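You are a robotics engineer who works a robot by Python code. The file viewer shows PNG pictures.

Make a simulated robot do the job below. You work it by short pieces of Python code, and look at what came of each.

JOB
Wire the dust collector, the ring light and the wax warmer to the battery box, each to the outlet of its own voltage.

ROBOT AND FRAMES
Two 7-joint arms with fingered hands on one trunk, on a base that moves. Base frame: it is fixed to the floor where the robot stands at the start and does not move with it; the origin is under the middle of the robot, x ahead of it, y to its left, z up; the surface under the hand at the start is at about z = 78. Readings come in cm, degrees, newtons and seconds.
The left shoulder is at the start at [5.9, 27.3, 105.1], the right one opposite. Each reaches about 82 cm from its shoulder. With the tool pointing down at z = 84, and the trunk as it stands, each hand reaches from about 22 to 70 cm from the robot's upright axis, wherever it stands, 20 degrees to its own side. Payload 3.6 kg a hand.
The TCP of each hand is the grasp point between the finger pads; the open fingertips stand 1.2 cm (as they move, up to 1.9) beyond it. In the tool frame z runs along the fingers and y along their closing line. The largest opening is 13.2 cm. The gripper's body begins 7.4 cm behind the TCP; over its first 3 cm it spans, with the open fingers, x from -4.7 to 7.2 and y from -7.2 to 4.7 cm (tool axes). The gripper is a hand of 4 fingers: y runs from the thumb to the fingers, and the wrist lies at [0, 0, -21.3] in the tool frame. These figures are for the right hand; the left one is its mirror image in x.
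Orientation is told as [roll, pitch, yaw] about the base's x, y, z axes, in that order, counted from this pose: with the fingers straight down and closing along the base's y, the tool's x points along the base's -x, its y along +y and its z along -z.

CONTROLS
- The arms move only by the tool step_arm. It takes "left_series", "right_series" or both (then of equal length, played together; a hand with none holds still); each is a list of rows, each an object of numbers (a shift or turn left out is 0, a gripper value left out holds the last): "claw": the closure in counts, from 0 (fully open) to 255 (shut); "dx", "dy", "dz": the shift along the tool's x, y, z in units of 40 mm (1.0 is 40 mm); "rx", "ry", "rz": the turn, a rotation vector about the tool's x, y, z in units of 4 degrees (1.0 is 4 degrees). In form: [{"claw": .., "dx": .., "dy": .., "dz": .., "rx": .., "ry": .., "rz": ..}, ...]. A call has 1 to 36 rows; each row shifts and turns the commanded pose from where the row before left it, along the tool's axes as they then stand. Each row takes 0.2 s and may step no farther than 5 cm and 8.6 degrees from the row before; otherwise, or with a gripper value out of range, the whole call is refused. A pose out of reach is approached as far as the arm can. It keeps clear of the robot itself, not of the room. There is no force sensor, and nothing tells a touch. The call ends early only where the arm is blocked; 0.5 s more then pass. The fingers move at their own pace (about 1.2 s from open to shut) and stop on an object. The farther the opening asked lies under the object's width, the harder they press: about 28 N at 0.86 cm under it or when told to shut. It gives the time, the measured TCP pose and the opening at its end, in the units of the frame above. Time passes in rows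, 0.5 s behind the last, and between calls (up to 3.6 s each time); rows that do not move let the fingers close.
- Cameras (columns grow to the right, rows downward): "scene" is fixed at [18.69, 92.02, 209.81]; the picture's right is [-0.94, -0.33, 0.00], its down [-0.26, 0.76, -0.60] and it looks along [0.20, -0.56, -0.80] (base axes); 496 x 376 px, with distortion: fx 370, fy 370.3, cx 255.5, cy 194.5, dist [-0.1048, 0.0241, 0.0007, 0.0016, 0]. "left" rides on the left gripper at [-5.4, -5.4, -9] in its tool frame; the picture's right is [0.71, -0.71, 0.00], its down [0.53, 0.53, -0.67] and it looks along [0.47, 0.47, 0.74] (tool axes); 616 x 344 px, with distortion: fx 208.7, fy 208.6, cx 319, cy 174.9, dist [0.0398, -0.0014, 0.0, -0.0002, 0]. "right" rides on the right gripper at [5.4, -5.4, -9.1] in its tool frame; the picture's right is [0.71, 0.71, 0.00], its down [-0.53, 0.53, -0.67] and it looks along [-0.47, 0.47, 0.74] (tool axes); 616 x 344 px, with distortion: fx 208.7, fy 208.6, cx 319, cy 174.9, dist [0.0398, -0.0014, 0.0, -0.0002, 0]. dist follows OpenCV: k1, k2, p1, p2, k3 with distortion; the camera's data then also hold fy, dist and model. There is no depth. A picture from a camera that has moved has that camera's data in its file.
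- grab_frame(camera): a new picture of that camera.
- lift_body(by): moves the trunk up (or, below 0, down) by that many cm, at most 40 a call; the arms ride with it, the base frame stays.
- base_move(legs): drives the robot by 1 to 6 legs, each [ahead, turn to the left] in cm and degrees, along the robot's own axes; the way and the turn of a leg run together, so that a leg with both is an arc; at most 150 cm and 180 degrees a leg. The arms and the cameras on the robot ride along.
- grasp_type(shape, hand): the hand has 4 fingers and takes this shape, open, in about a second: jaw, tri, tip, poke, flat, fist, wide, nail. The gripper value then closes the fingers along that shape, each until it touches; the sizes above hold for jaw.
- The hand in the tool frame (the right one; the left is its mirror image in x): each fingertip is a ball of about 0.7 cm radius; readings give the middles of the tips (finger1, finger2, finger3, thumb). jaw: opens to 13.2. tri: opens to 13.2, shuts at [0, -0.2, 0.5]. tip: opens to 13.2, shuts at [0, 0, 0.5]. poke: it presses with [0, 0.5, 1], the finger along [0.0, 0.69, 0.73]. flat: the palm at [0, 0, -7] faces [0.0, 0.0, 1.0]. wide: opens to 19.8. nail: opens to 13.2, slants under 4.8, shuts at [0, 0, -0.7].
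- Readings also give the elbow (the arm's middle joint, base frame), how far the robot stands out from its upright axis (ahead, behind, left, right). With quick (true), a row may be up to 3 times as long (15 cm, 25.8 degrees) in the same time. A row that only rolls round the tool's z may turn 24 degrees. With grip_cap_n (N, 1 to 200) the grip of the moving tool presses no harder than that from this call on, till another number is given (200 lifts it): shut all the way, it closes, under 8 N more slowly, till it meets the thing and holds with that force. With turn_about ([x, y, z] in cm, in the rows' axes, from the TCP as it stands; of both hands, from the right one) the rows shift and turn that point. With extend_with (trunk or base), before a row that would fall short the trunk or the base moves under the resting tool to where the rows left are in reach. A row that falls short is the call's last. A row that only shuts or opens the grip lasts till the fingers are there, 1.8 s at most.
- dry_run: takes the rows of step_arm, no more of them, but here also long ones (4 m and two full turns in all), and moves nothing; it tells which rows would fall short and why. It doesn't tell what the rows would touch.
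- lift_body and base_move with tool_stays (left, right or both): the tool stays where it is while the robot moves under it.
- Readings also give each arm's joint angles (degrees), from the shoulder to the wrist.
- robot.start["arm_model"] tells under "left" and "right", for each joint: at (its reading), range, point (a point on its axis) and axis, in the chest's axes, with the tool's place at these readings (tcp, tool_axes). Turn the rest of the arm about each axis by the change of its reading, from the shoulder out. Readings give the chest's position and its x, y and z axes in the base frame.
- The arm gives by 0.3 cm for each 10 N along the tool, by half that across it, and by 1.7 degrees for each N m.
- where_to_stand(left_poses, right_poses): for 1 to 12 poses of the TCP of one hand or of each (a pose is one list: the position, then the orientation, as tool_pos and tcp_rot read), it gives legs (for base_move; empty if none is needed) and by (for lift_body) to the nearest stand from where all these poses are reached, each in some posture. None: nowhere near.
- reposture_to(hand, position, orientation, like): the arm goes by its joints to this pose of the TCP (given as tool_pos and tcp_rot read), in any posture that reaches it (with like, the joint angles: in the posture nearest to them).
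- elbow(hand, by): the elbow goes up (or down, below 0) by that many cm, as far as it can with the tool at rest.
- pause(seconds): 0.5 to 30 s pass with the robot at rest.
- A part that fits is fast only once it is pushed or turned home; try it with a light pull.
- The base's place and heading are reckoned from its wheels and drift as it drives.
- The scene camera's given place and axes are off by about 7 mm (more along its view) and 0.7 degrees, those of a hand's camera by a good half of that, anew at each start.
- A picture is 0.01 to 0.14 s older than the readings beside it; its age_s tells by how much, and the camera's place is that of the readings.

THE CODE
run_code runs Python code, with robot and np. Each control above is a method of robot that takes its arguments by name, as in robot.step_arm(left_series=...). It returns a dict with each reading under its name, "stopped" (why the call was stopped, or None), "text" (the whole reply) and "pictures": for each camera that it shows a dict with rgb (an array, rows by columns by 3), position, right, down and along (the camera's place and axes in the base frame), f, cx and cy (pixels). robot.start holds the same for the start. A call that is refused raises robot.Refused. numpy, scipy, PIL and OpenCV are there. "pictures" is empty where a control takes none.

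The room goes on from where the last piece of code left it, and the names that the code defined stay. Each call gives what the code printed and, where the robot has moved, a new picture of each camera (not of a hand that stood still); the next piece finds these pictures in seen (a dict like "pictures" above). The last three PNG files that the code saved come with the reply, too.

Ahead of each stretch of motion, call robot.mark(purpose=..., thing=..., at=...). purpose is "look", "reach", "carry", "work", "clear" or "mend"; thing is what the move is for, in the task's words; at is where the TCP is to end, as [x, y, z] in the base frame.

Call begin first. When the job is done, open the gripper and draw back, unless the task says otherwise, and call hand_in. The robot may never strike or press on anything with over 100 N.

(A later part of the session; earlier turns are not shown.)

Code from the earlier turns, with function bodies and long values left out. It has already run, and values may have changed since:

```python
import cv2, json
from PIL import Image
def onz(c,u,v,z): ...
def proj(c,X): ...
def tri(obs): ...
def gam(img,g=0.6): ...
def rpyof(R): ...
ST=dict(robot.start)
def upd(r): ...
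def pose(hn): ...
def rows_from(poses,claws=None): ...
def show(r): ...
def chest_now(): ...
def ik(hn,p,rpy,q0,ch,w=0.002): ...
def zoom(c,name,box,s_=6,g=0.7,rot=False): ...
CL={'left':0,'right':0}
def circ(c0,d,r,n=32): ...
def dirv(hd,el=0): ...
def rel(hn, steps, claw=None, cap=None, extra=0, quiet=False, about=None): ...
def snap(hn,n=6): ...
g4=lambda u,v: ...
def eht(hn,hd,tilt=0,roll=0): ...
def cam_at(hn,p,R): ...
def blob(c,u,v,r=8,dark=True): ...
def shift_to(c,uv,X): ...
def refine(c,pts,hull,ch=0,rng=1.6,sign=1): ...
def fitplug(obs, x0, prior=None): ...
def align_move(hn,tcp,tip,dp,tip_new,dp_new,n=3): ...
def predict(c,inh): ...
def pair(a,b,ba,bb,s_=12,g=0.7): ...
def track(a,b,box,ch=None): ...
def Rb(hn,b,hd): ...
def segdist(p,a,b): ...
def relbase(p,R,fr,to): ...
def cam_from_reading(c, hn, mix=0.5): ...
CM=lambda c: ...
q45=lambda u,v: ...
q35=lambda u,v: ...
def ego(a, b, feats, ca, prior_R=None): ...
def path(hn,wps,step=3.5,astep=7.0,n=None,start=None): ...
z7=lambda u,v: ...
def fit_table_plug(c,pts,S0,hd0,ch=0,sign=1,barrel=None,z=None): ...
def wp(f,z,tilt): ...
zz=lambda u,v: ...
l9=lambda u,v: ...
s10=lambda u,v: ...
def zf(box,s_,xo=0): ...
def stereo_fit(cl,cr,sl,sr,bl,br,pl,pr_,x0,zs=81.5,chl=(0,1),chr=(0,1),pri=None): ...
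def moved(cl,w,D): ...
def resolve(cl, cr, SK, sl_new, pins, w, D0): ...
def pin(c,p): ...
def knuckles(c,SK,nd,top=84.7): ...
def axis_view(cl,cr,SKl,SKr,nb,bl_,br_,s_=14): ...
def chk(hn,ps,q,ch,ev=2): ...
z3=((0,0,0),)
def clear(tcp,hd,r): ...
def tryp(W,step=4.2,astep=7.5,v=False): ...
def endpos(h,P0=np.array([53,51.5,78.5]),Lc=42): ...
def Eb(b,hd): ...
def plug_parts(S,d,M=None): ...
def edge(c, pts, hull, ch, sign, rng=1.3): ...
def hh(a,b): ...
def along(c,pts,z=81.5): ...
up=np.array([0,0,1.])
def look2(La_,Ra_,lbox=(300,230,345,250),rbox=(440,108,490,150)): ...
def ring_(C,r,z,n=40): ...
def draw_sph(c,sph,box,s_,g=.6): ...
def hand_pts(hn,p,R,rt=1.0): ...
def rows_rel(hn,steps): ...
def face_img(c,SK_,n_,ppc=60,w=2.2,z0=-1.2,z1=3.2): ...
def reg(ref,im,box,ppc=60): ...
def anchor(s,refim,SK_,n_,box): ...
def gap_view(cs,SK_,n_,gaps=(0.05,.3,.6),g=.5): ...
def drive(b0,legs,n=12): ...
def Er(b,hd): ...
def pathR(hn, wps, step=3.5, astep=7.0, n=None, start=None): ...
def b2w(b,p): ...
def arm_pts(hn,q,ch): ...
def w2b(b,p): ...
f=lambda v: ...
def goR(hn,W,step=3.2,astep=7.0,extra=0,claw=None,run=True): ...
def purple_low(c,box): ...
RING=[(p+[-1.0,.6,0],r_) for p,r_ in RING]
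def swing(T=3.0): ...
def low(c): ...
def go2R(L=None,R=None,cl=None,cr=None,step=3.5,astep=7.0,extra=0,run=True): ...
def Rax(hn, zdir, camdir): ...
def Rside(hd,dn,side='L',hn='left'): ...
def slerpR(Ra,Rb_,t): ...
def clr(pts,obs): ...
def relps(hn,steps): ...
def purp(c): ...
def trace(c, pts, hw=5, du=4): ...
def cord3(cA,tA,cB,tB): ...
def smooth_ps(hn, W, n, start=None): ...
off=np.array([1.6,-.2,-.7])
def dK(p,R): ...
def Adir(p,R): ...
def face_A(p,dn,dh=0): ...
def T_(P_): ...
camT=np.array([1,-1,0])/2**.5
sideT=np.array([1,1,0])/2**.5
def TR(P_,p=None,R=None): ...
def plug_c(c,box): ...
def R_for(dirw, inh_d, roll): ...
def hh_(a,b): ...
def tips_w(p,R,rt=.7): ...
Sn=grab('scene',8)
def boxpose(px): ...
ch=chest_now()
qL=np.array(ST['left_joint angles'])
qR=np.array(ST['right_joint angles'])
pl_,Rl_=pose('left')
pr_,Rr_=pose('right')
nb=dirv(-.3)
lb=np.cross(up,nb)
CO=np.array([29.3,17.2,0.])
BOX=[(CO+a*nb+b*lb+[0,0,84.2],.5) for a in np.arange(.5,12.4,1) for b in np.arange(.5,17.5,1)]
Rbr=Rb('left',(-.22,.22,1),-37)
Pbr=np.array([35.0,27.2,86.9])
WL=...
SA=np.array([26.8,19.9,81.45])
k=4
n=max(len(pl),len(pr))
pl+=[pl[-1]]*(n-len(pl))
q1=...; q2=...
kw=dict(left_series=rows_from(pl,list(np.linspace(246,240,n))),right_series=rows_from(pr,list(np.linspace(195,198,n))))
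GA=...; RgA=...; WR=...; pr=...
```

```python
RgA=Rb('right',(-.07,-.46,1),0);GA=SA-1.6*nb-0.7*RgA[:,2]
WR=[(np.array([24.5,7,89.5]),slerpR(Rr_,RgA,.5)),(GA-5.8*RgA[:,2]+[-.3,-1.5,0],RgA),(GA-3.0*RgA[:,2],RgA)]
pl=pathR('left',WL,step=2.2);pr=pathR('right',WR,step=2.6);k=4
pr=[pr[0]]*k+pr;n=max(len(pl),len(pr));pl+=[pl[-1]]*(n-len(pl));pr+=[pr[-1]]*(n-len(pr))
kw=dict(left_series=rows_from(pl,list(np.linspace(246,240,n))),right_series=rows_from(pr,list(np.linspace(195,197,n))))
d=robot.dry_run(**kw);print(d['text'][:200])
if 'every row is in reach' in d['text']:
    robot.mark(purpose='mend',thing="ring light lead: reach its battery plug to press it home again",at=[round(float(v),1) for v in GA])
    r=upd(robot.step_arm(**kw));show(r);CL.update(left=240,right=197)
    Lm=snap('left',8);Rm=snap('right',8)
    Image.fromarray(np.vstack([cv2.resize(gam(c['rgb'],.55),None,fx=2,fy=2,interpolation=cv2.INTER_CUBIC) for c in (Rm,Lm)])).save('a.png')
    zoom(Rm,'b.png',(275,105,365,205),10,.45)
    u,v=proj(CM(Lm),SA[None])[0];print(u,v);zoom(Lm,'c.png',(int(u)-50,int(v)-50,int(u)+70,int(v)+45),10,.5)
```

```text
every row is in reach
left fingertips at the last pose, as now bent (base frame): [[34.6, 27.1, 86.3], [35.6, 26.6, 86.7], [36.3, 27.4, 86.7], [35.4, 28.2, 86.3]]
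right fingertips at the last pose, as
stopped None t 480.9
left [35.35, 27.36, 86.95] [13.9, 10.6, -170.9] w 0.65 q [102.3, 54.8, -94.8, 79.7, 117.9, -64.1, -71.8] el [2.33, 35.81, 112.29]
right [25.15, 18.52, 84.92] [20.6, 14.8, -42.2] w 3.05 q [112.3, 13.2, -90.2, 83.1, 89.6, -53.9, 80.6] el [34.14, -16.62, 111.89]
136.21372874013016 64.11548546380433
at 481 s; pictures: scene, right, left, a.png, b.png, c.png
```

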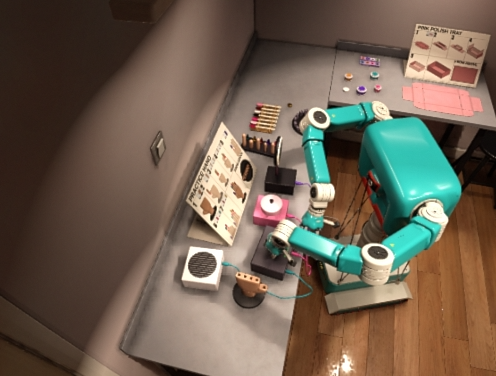

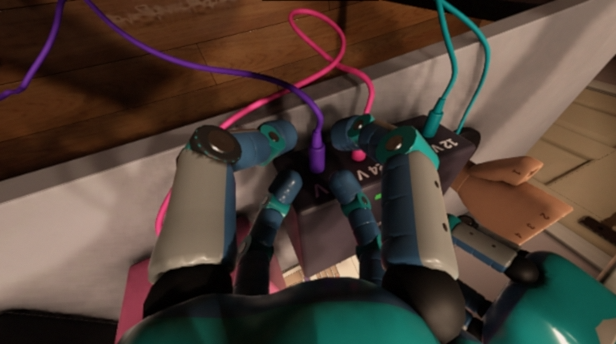

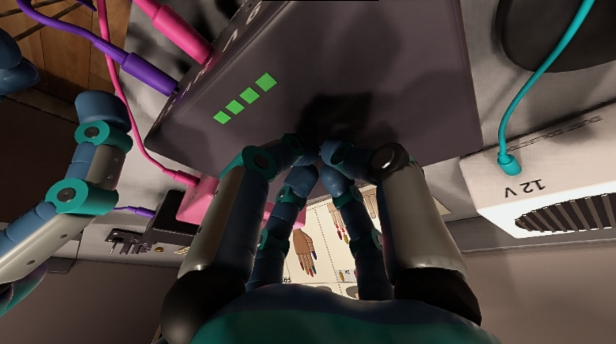

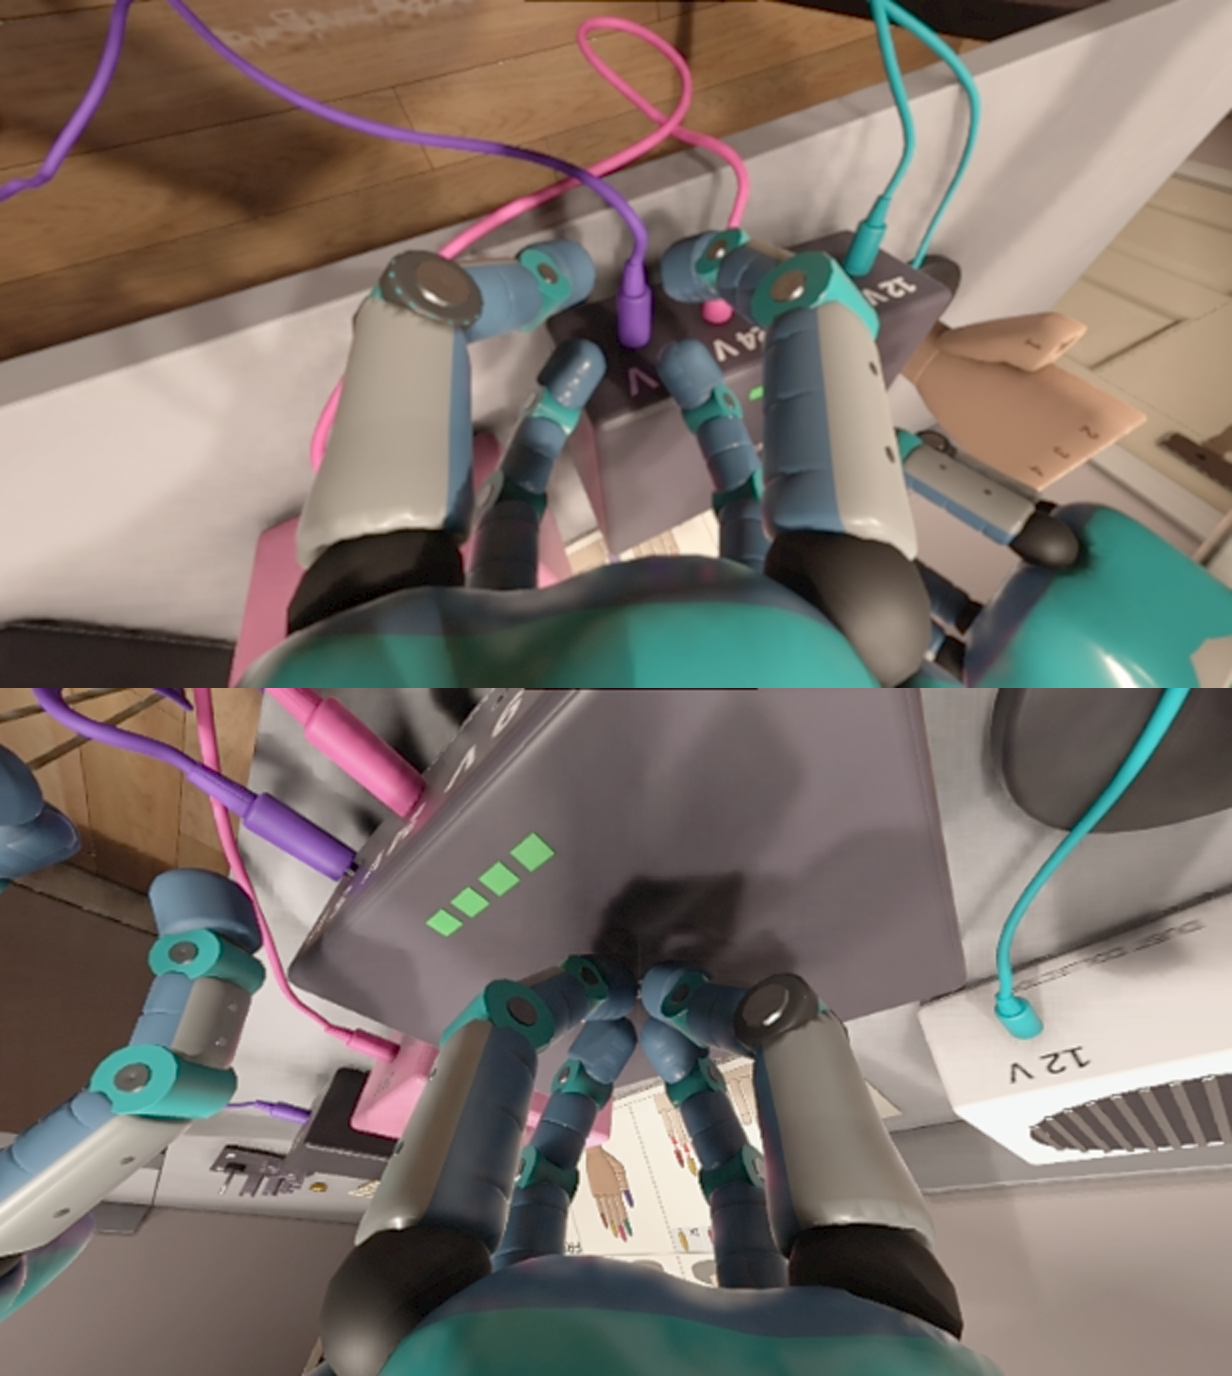

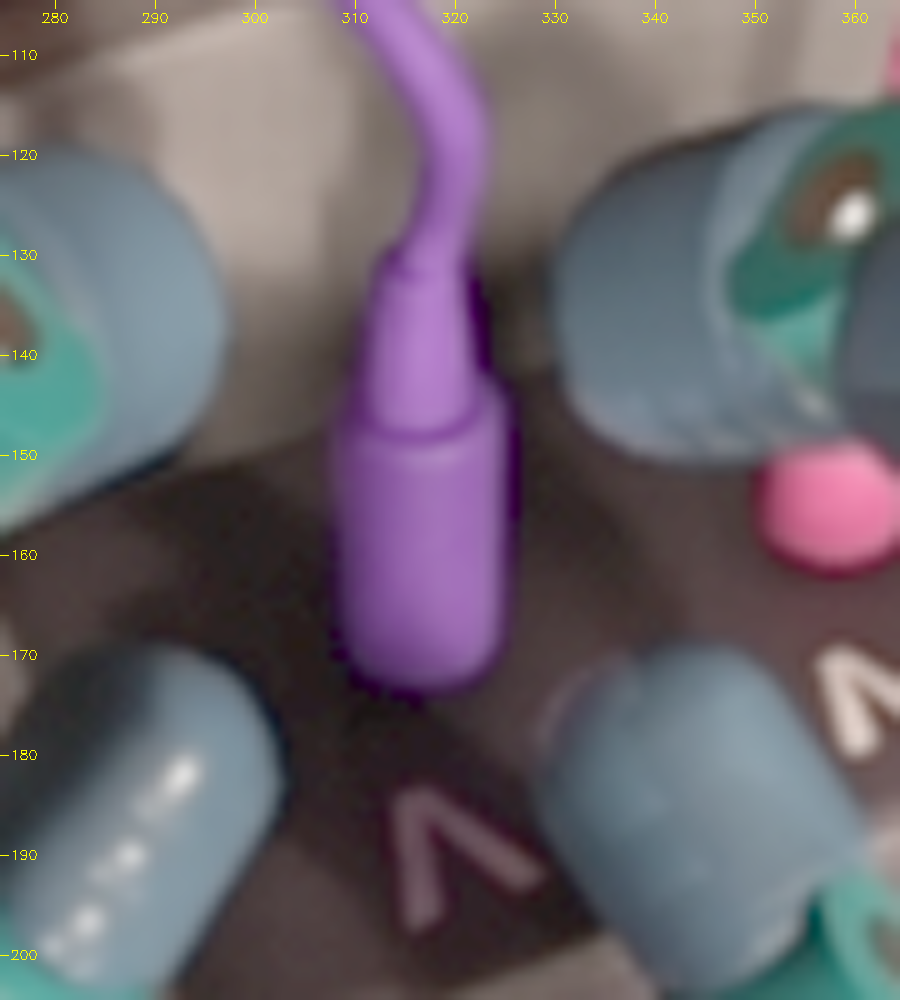

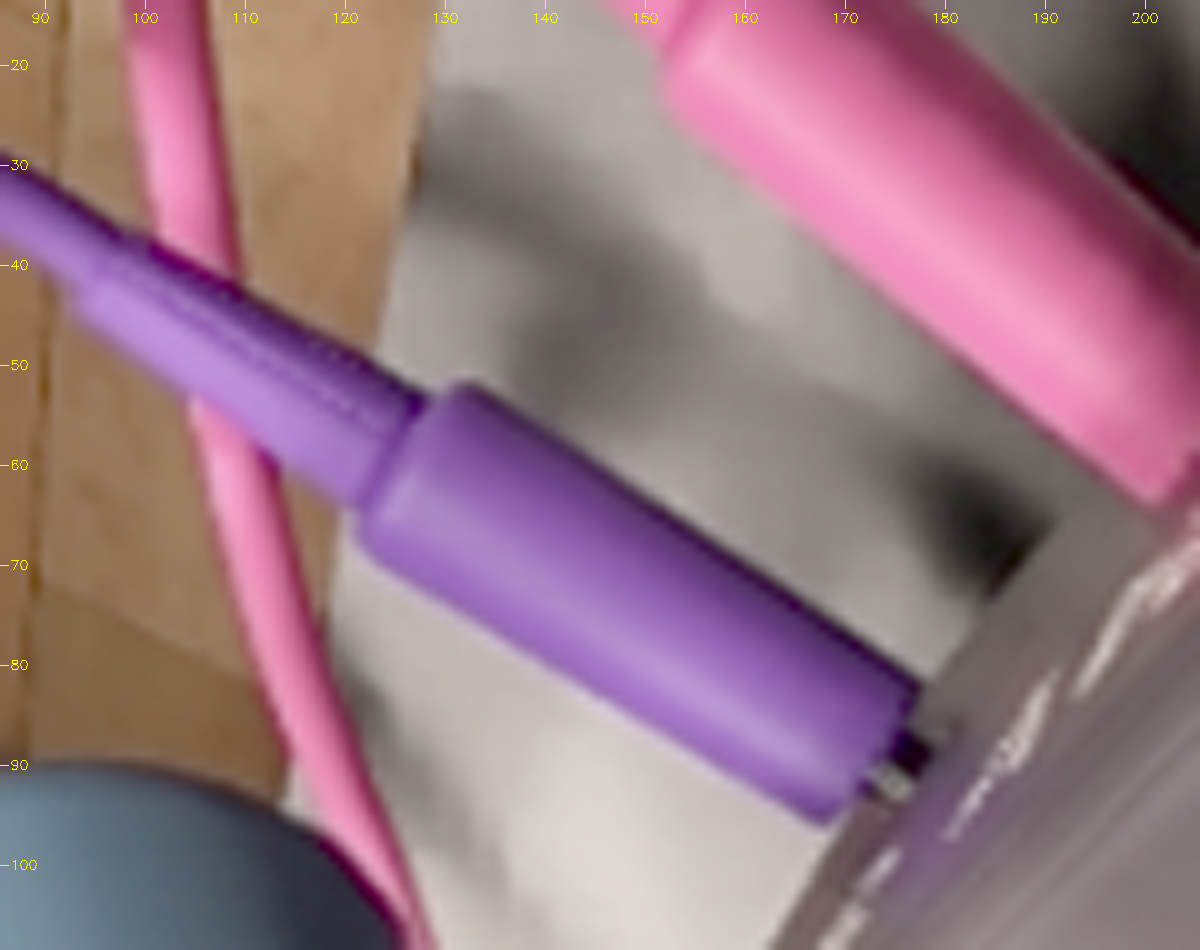

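```python
cl_,cr_=CM(Lm),CM(Rm);pr_,Rr_=pose('right')
S2,e=tri([(cr_,316.8,146),(cl_,127.3,59.8)]);F2,e2=tri([(cr_,316.2,167.7),(cl_,172.7,89.2)]);print(S2,e,F2,e2,np.linalg.norm(F2-S2),onz(cr_,316.8,146,81.42),onz(cr_,316.2,167.7,81.45))
print(TR(S2),TR(F2),'cord',[TR(tri([(cr_,320,120),(cl_,u,v)])[0]) for u,v in((75,29),(65,27))])
```

```text
[26.51 20.14 81.82] [0.07, 0.07] [28.77 20.11 81.75] [0.04, 0.04] 2.2656396755098096 [26.93 20.31 81.42] [29.13 20.24 81.45]
[1.15 0.15 3.57] [3.4  0.05 3.75] cord [array([-0.86,  0.35,  3.35]), array([-1.04,  0.37,  3.12])]
at 481 s; pictures: none, as the robot has not moved
```

```python
def tip_overlay(c,p,R,tips,box,s_=6,g=.5):
    im=cv2.resize(gam(c['rgb'],g)[box[1]:box[3],box[0]:box[2]],None,fx=s_,fy=s_,interpolation=cv2.INTER_CUBIC)
    for t in tips:
        X=p+R@t;v=X-c['position'];v/=np.linalg.norm(v);q=(proj(c,circ(X,v,.7))-[box[0],box[1]]+.5)*s_
        cv2.polylines(im,[q.astype(np.int32)],True,(255,255,0),1)
    return im
Image.fromarray(tip_overlay(cl_,pr_,Rr_,Rm['tips'],(0,0,200,170))).save('a.png')
pl_,Rl_=pose('left');print(Lm['tcp'][0],pl_,Rm['tcp'][0],pr_)
# battery top: LED and corner seen by both
print('top corner',tri([(cr_,297,214.5),(cl_,146,141)]))
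zoom(Rm,'b.png',(270,150,400,230),8,.5)
```

```text
[35.25 27.31 87.05] [35.35 27.36 86.95] [25.16 18.38 85.2 ] [25.15 18.52 84.92]
top corner (array([29.33, 17.31, 84.66]), [0.25, 0.25])
at 481 s; pictures: a.png, b.png
```

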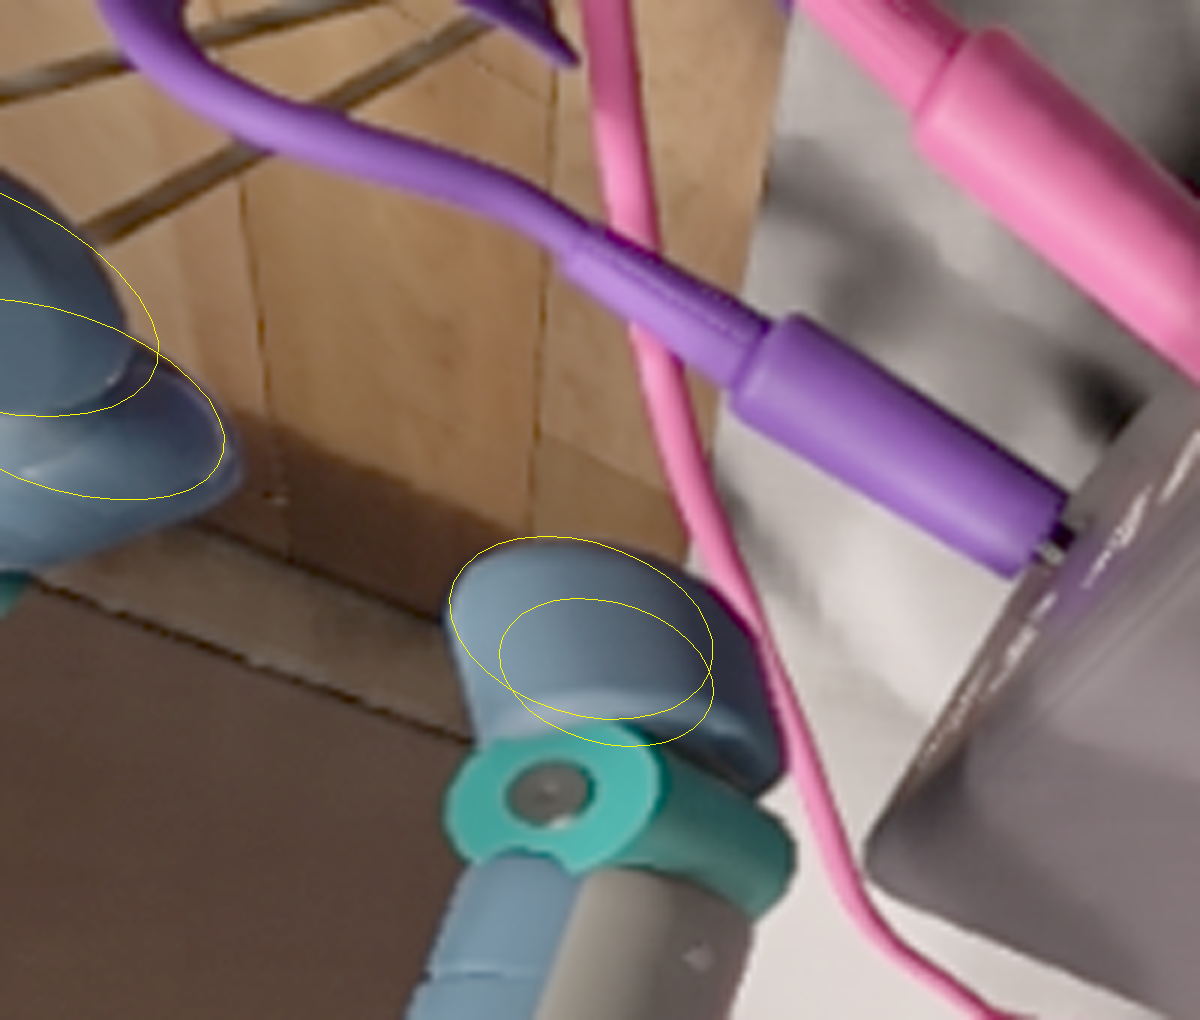

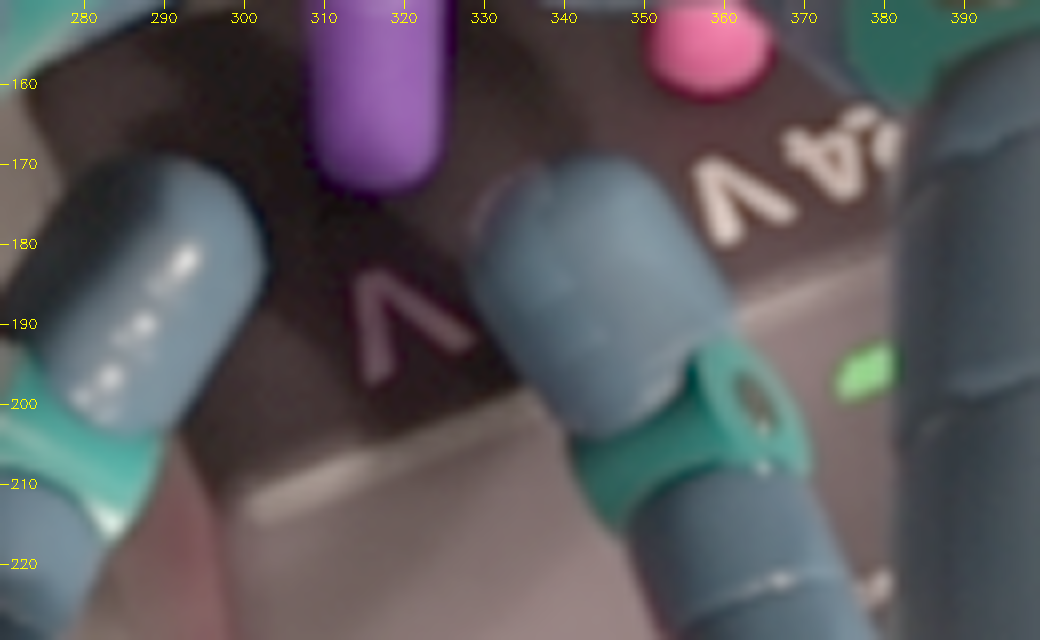

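```python
S3=np.array([26.62,20.18,81.7]);GA=S3-Rr_@(-1.6*camT+np.array([0,0,.65])-0.03*sideT);D=GA-pr_;print(GA,D)
pr=relps('right',[(D*.35+[-.15,0,0],),(D*.35,),(D*.2+[.15,0,0],),(D*.1,),((0,0,0),)])
pl=relps('left',[((0,0,-.4),),((0,0,-.4),),((0,0,-.25),),((0,0,-.1),),((0,0,0),)])
kw=dict(right_series=rows_from(pr,[None,198,199,200,200,200]),left_series=rows_from(pl,None));d=robot.dry_run(**kw);print(d['text'][:100])
if 'every row is in reach' in d['text']:
    r=upd(robot.step_arm(**kw));show(r);CL['right']=200
    Lm2=snap('left',8);Rm2=snap('right',8)
    zoom(Rm2,'b.png',(275,120,365,225),10,.45);zoom(Lm2,'c.png',(70,10,200,115),9,.5)
```

```text
[24.98 19.95 82.21] [-0.17  1.43 -2.71]
every row is in reach
left fingertips at the last pose, as now bent (base frame): [[34.6, 27.0, 85.1
stopped None t 482.3
left [35.45, 27.39, 86.45] [13.8, 10.9, -170.7] w 0.7 q [101.8, 54.6, -94.7, 79.6, 117.3, -63.5, -71.8] el [2.65, 35.28, 111.67]
right [24.87, 19.76, 82.17] [20.6, 14.8, -42.2] w 2.83 q [110.9, 9.3, -92.7, 78.3, 89.2, -51.4, 79.7] el [32.97, -15.18, 110.08]
at 482 s; pictures: scene, right, left, b.png, c.png
```

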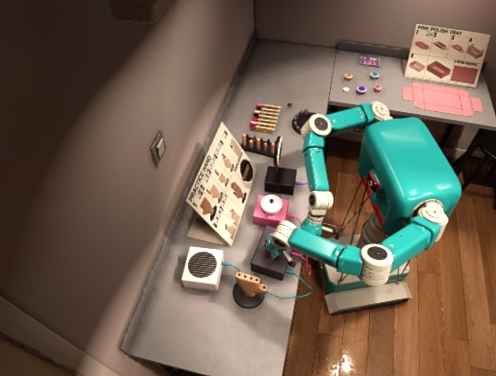

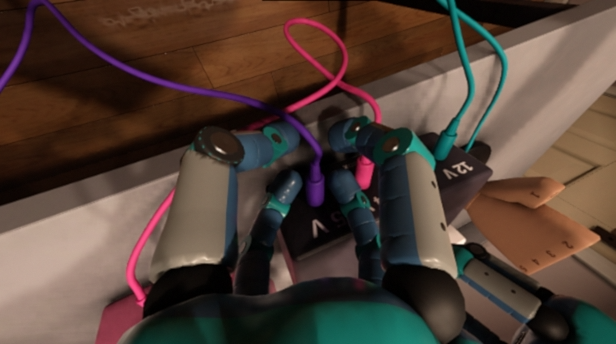

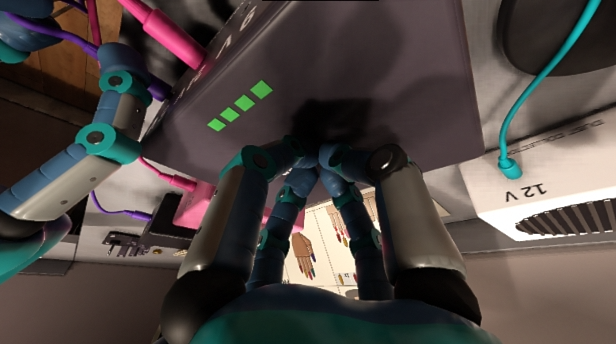

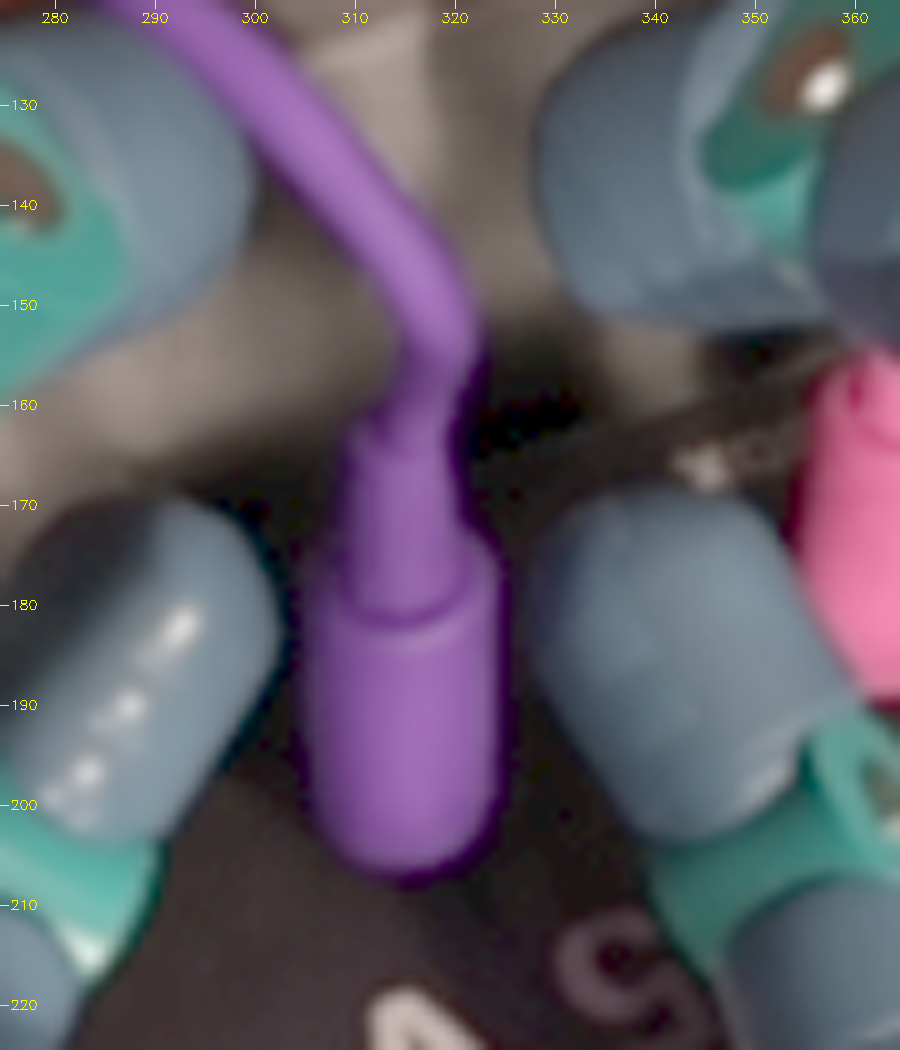

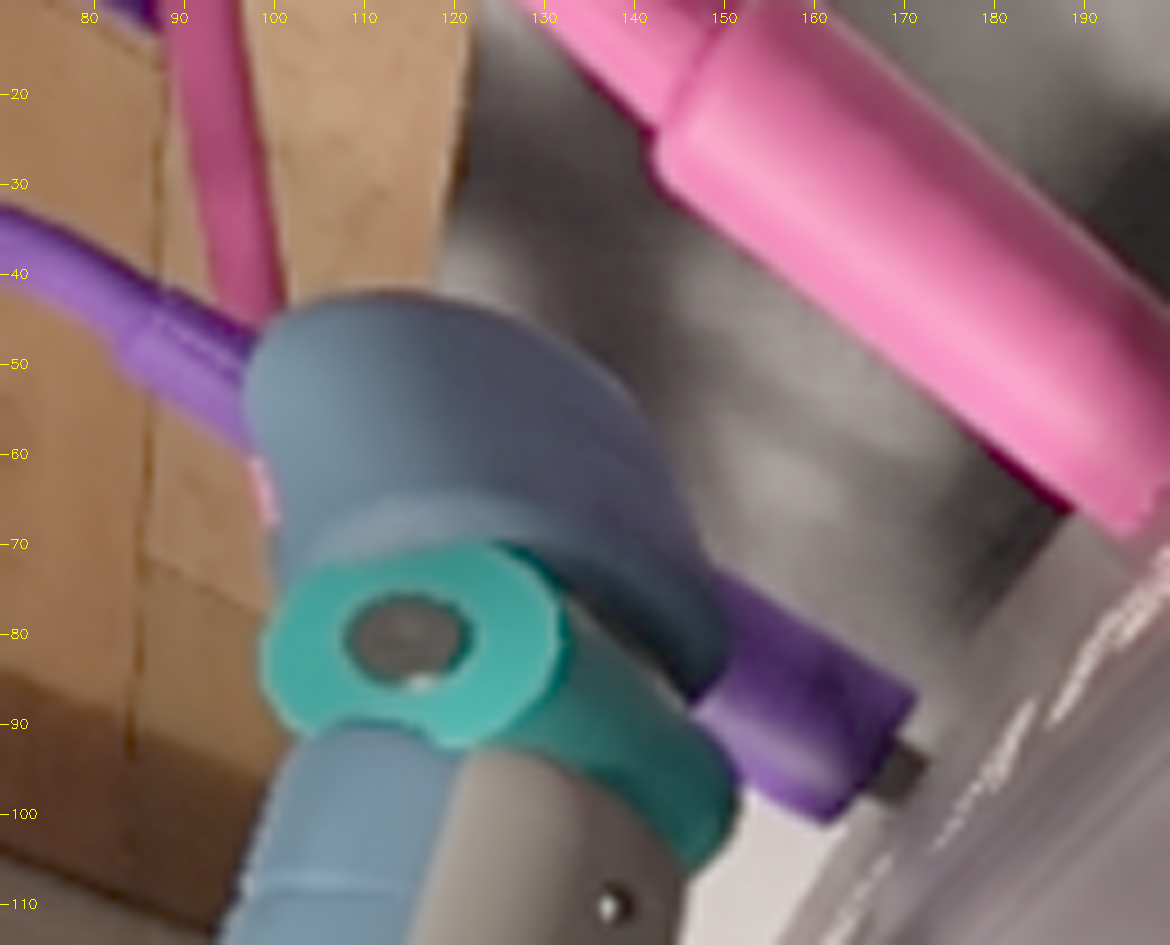

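```python
cl_,cr_=CM(Lm2),CM(Rm2);pr_,Rr_=pose('right')
F2,e2=tri([(cr_,314.8,200.3),(cl_,166.2,94)]);Q2,e3=tri([(cr_,314.5,162),(cl_,85,45)]);print(F2,e2,Q2,e3,TR(F2),TR(Q2),'S',TR(F2+(Q2-F2)/np.linalg.norm(Q2-F2)*2.25))
print('by z',TR(onz(cr_,314.7,178,81.43)),'two right views',TR(tri([(cr_,314.7,178),(CM(Rm),316.8,146)])[0]))
Image.fromarray(tip_overlay(cl_,pr_,Rr_,Rm2['tips'],(0,0,200,130))).save('a.png')
```

```text
[28.84 20.07 81.69] [0.02, 0.02] [25.24 20.07 81.69] [0.05, 0.05] [3.93 0.02 0.8 ] [0.34 0.07 0.58] S [1.69 0.05 0.67]
by z [1.93 0.06 0.97] two right views [2.   0.1  1.04]
at 482 s; pictures: a.png
```

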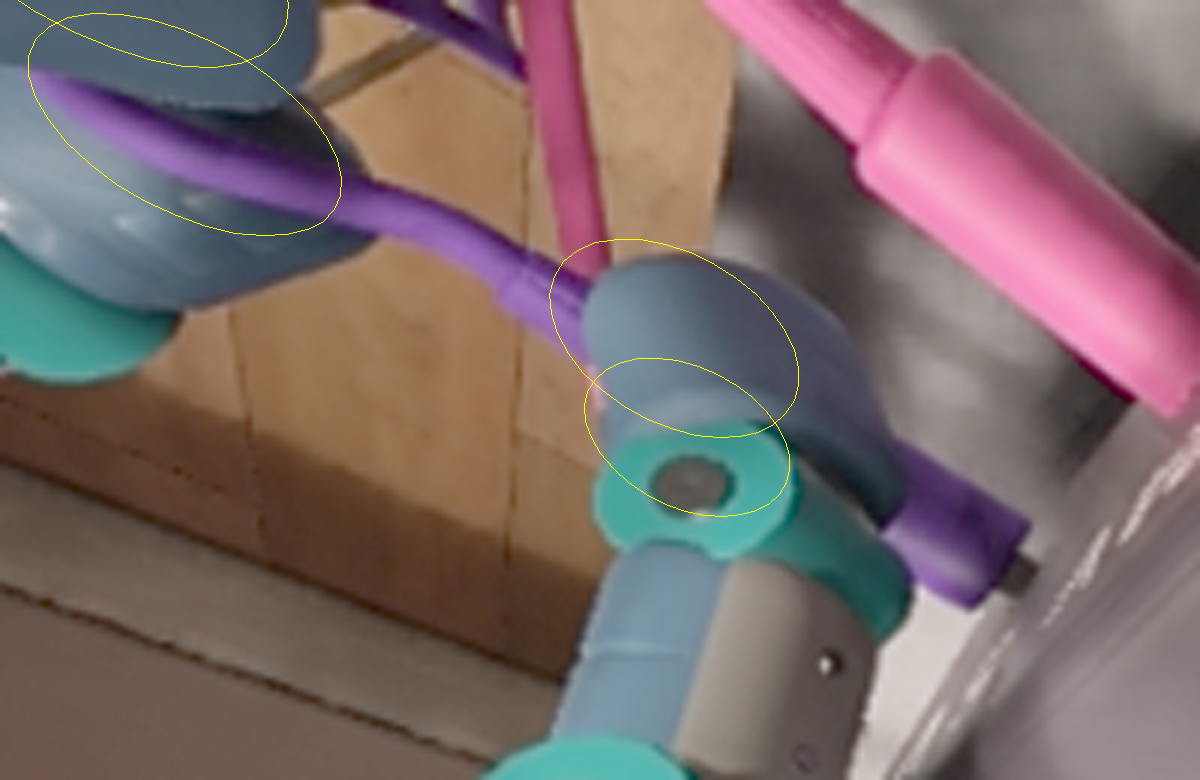

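```python
r=rel('right',[(0.05*Rr_[:,2],),z3,z3,z3],claw=[208,218,235,255],cap=15,extra=1)
Ln2=snap('left',6);Rn2=snap('right',6)
zoom(Rn2,'b.png',(275,120,365,225),9,.45);zoom(Ln2,'c.png',(70,10,200,115),9,.5)
```

```text
stopped None t 484.2 right [24.92, 19.77, 82.18] [20.7, 14.8, -42.2] w 1.56 [[0.97, 0.04, 0.39], [0.04, 0.88, 0.32], [-1.14, -0.03, 0.29], [0.04, -0.94, 0.38]]
at 484 s; pictures: scene, right, b.png, c.png
```

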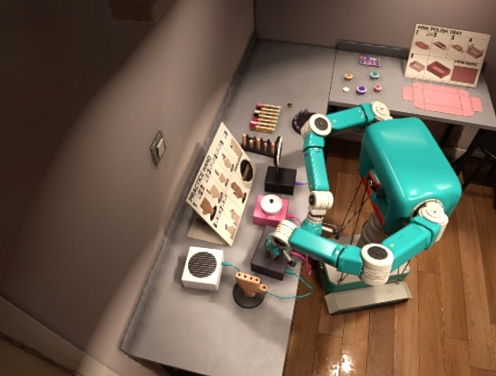

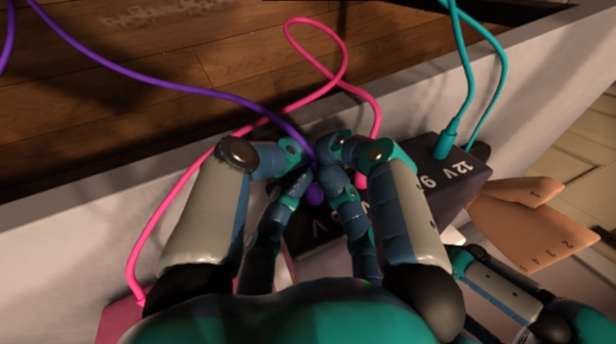

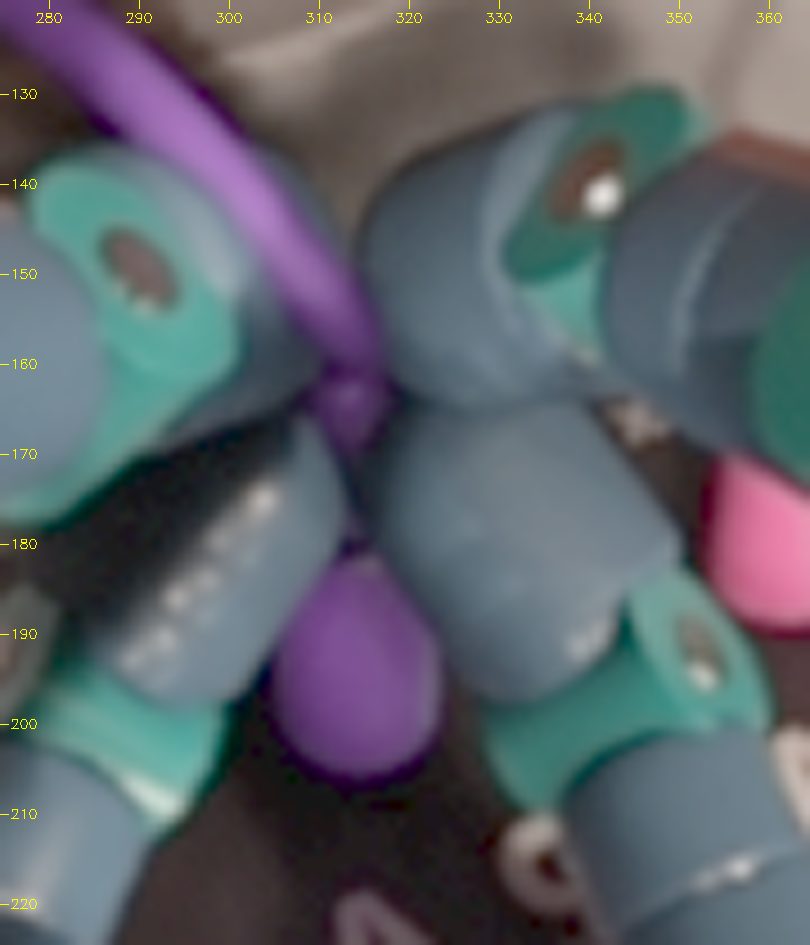

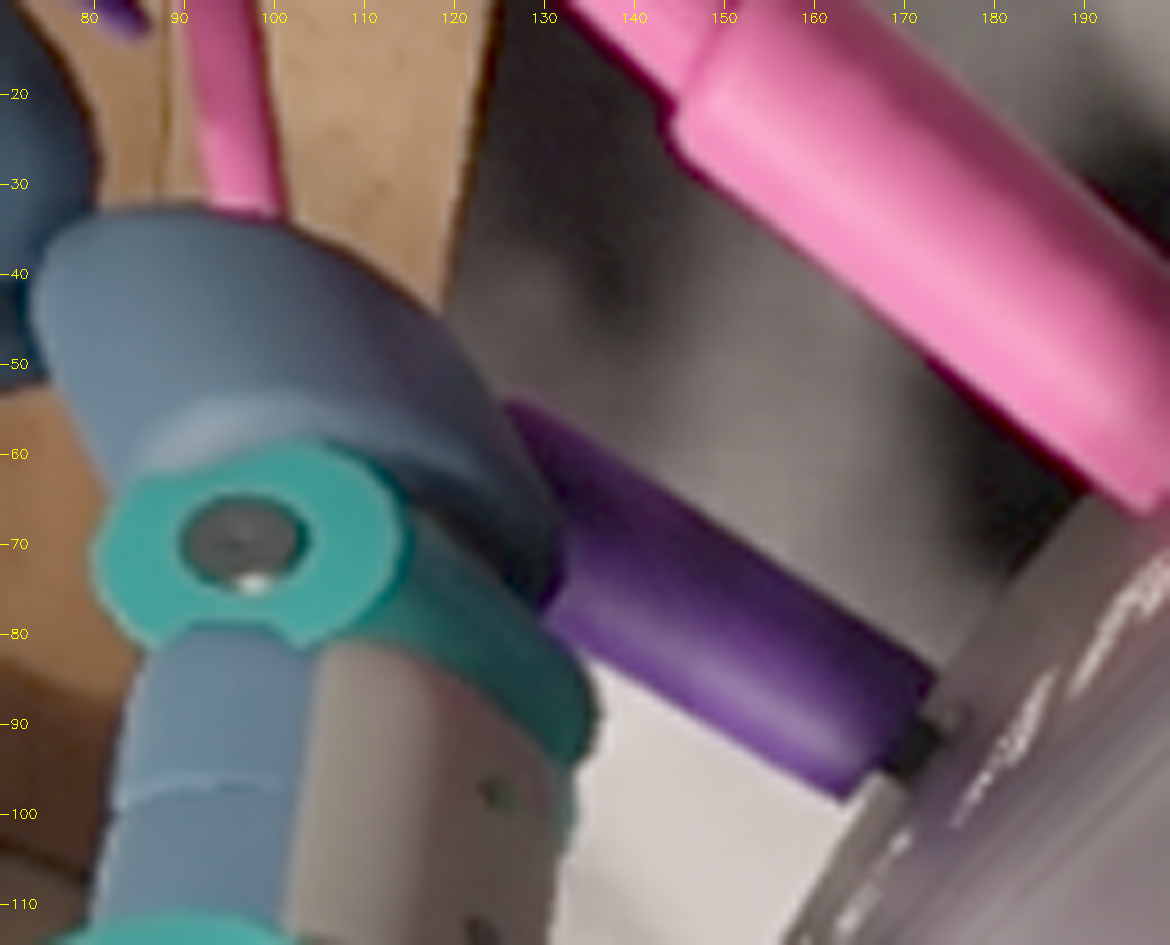

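```python
robot.mark(purpose='work',thing="ring light lead: press the battery plug home",at=[25.3,19.8,82.2])
r=rel('right',[(0.45*nb,),(0.4*nb,),(0.25*nb,)],extra=1)
Lo2=snap('left',6);Ro2=snap('right',6)
zoom(Ro2,'b.png',(275,120,365,225),9,.45);zoom(Lo2,'c.png',(90,20,220,125),9,.5)
```

```text
stopped None t 485.2 right [25.22, 19.86, 82.28] [20.5, 15.1, -42.0] w 1.18 [[0.97, 0.04, 0.39], [0.04, 0.88, 0.32], [-0.98, 0.06, 0.33], [-0.01, -0.88, 0.42]]
at 485 s; pictures: scene, right, b.png, c.png
```

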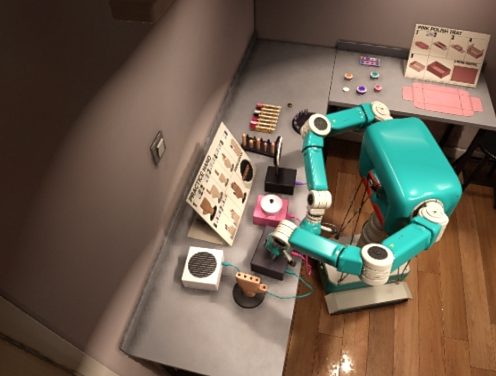

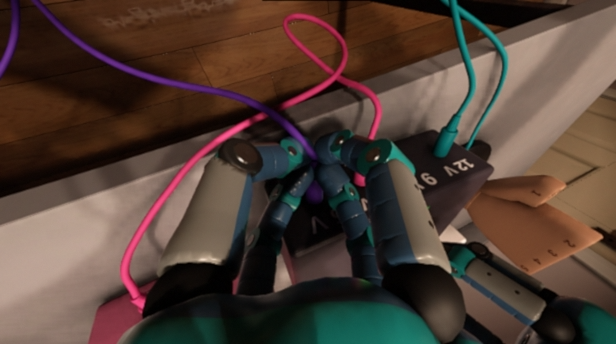

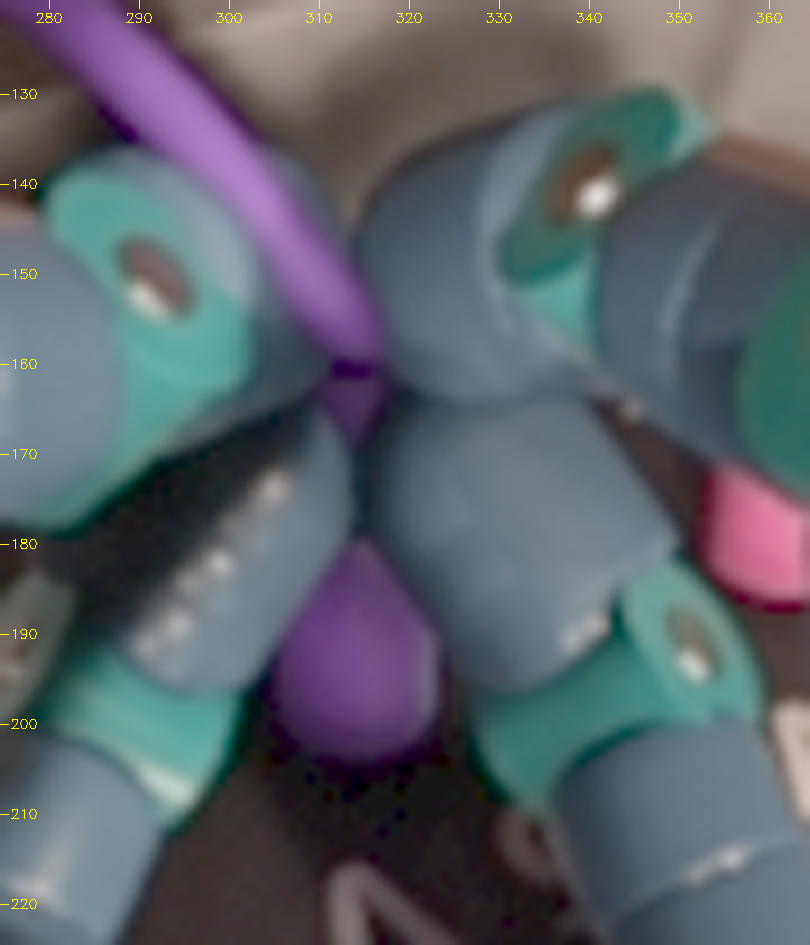

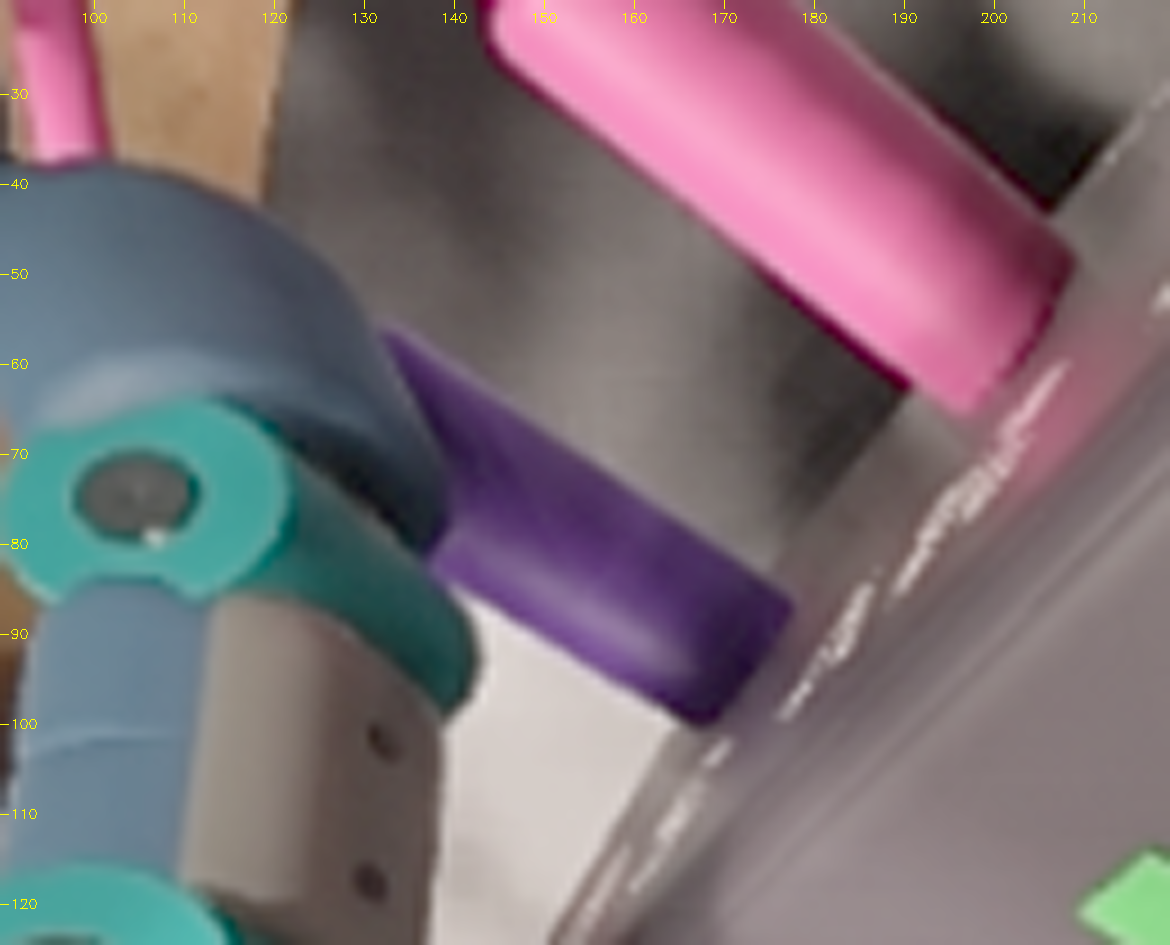

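```python
r=rel('right',[(0.2*nb,),z3]);Lp2=snap('left',4)
robot.mark(purpose='work',thing="ring light lead: light pull on the battery plug",at=[25.1,19.8,82.2])
r=rel('right',[(-0.55*nb,),(-0.45*nb,),(-0.22*nb,)],extra=1)
Lq2=snap('left',6);Rq2=snap('right',6)
zoom(Lp2,'a.png',(130,50,210,120),11,.5);zoom(Lq2,'b.png',(130,50,210,120),11,.5)
for c in (Lp2,Lq2): print(track(Lo2,c,(180,55,215,100)),track(Lo2,c,(155,72,180,102),ch=(0,-1,1)))
```

```text
stopped None t 486.1 right [25.23, 19.88, 82.29] [20.2, 15.3, -41.8] w 1.17 [[0.97, 0.04, 0.39], [0.04, 0.88, 0.32], [-0.98, 0.06, 0.33], [-0.01, -0.88, 0.42]]
stopped None t 487.2 right [25.12, 20.04, 82.27] [20.7, 14.7, -42.4] w 1.15 [[0.97, 0.04, 0.39], [0.04, 0.88, 0.32], [-1.03, -0.01, 0.37], [-0.01, -0.88, 0.42]]
(array([0.84, 0.03]), 0.01) (array([ 0.88, -0.11]), 0.01)
(array([-0.85,  1.71]), 0.02) (array([-0.08,  1.34]), 0.02)
at 487 s; pictures: scene, a.png, b.png
```

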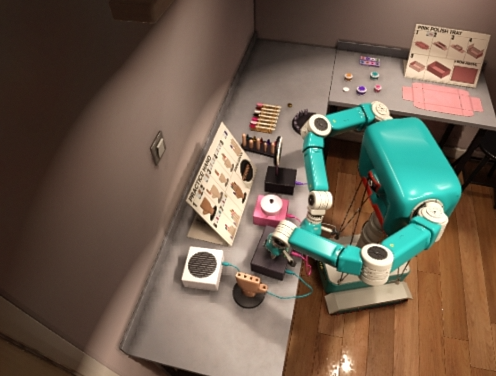

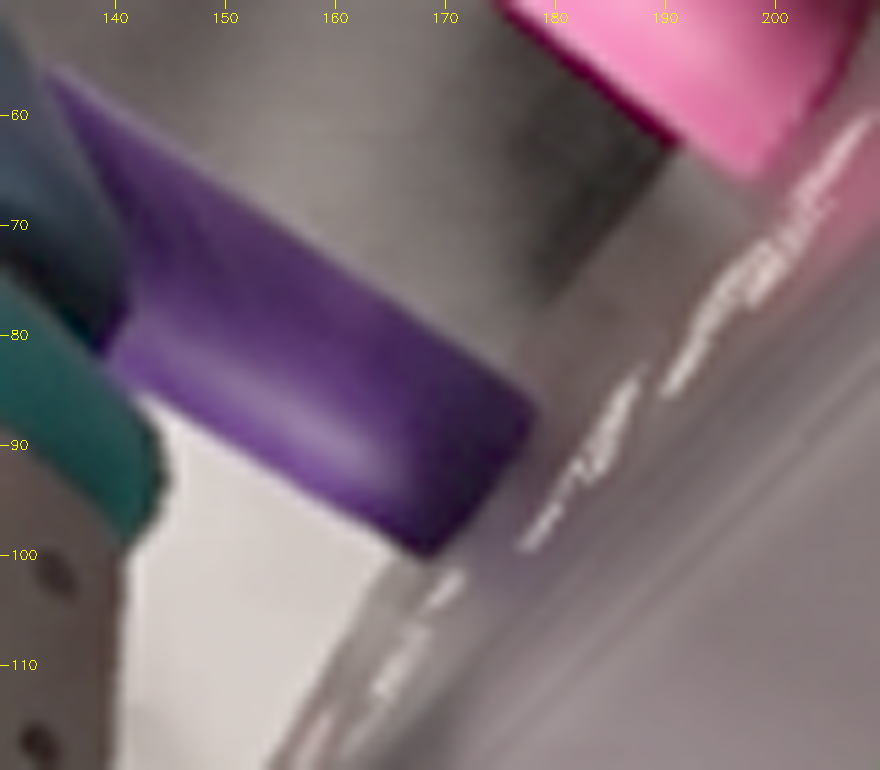

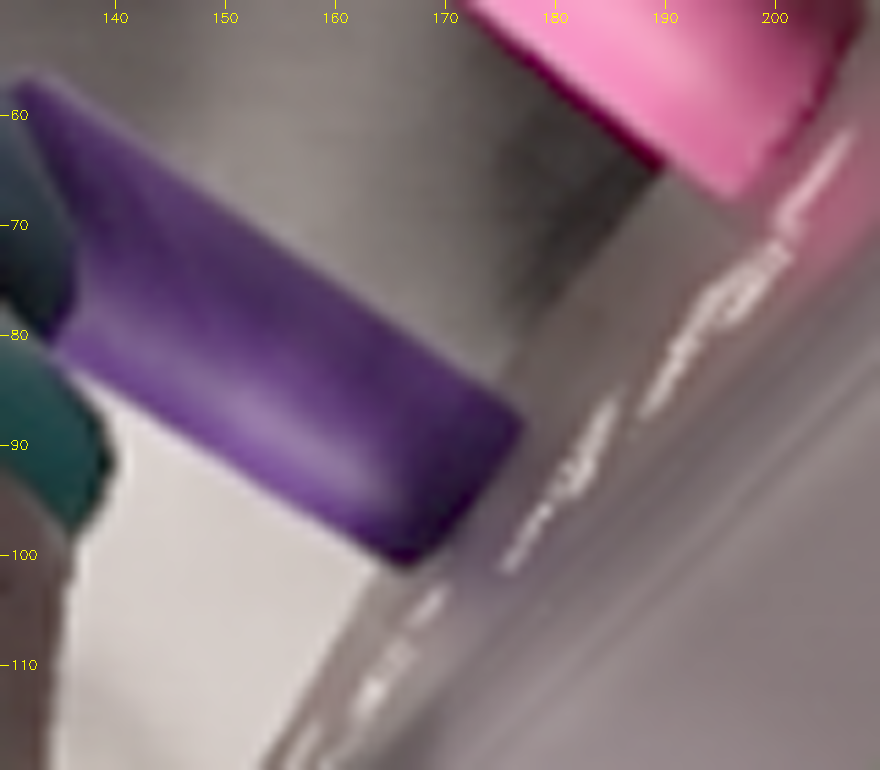

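```python
pr_,Rr_=pose('right');ax=-Rr_[:,2]
robot.mark(purpose='clear',thing='battery box and its plugs',at=[round(float(v),1) for v in pr_+2.3*ax+[0,.5,0]])
pr=relps('right',[(0.15*nb,),((0,0,0),),((0,0,0),),(0.8*ax+[0,.35,0],),(1.5*ax+[-.1,.3,0],)])
pl=relps('left',[((0,0,0),),((0,0,0),),((0,0,.3),),((0,0,.7),),((-.2,.2,1.4),)])
CL['right']=192
r=upd(robot.step_arm(right_series=rows_from(pr,[None,232,208,194,192,192]),left_series=rows_from(pl,None)));show(r)
Rm=snap('right');Lm=snap('left')
Image.fromarray(np.vstack([cv2.resize(gam(c['rgb'],.55),None,fx=2,fy=2,interpolation=cv2.INTER_CUBIC) for c in (Rm,Lm)])).save('a.png')
```

```text
stopped None t 489.0
left [35.22, 27.46, 88.25] [13.9, 10.6, -170.8] w 0.76 q [104.8, 55.6, -95.8, 79.7, 119.8, -65.1, -72.3] el [1.93, 35.51, 112.93]
right [24.89, 19.8, 84.28] [20.6, 14.9, -42.3] w 3.23 q [112.4, 10.8, -90.3, 79.1, 90.6, -53.8, 78.8] el [33.37, -15.7, 110.87]
at 489 s; pictures: scene, right, left, a.png
```

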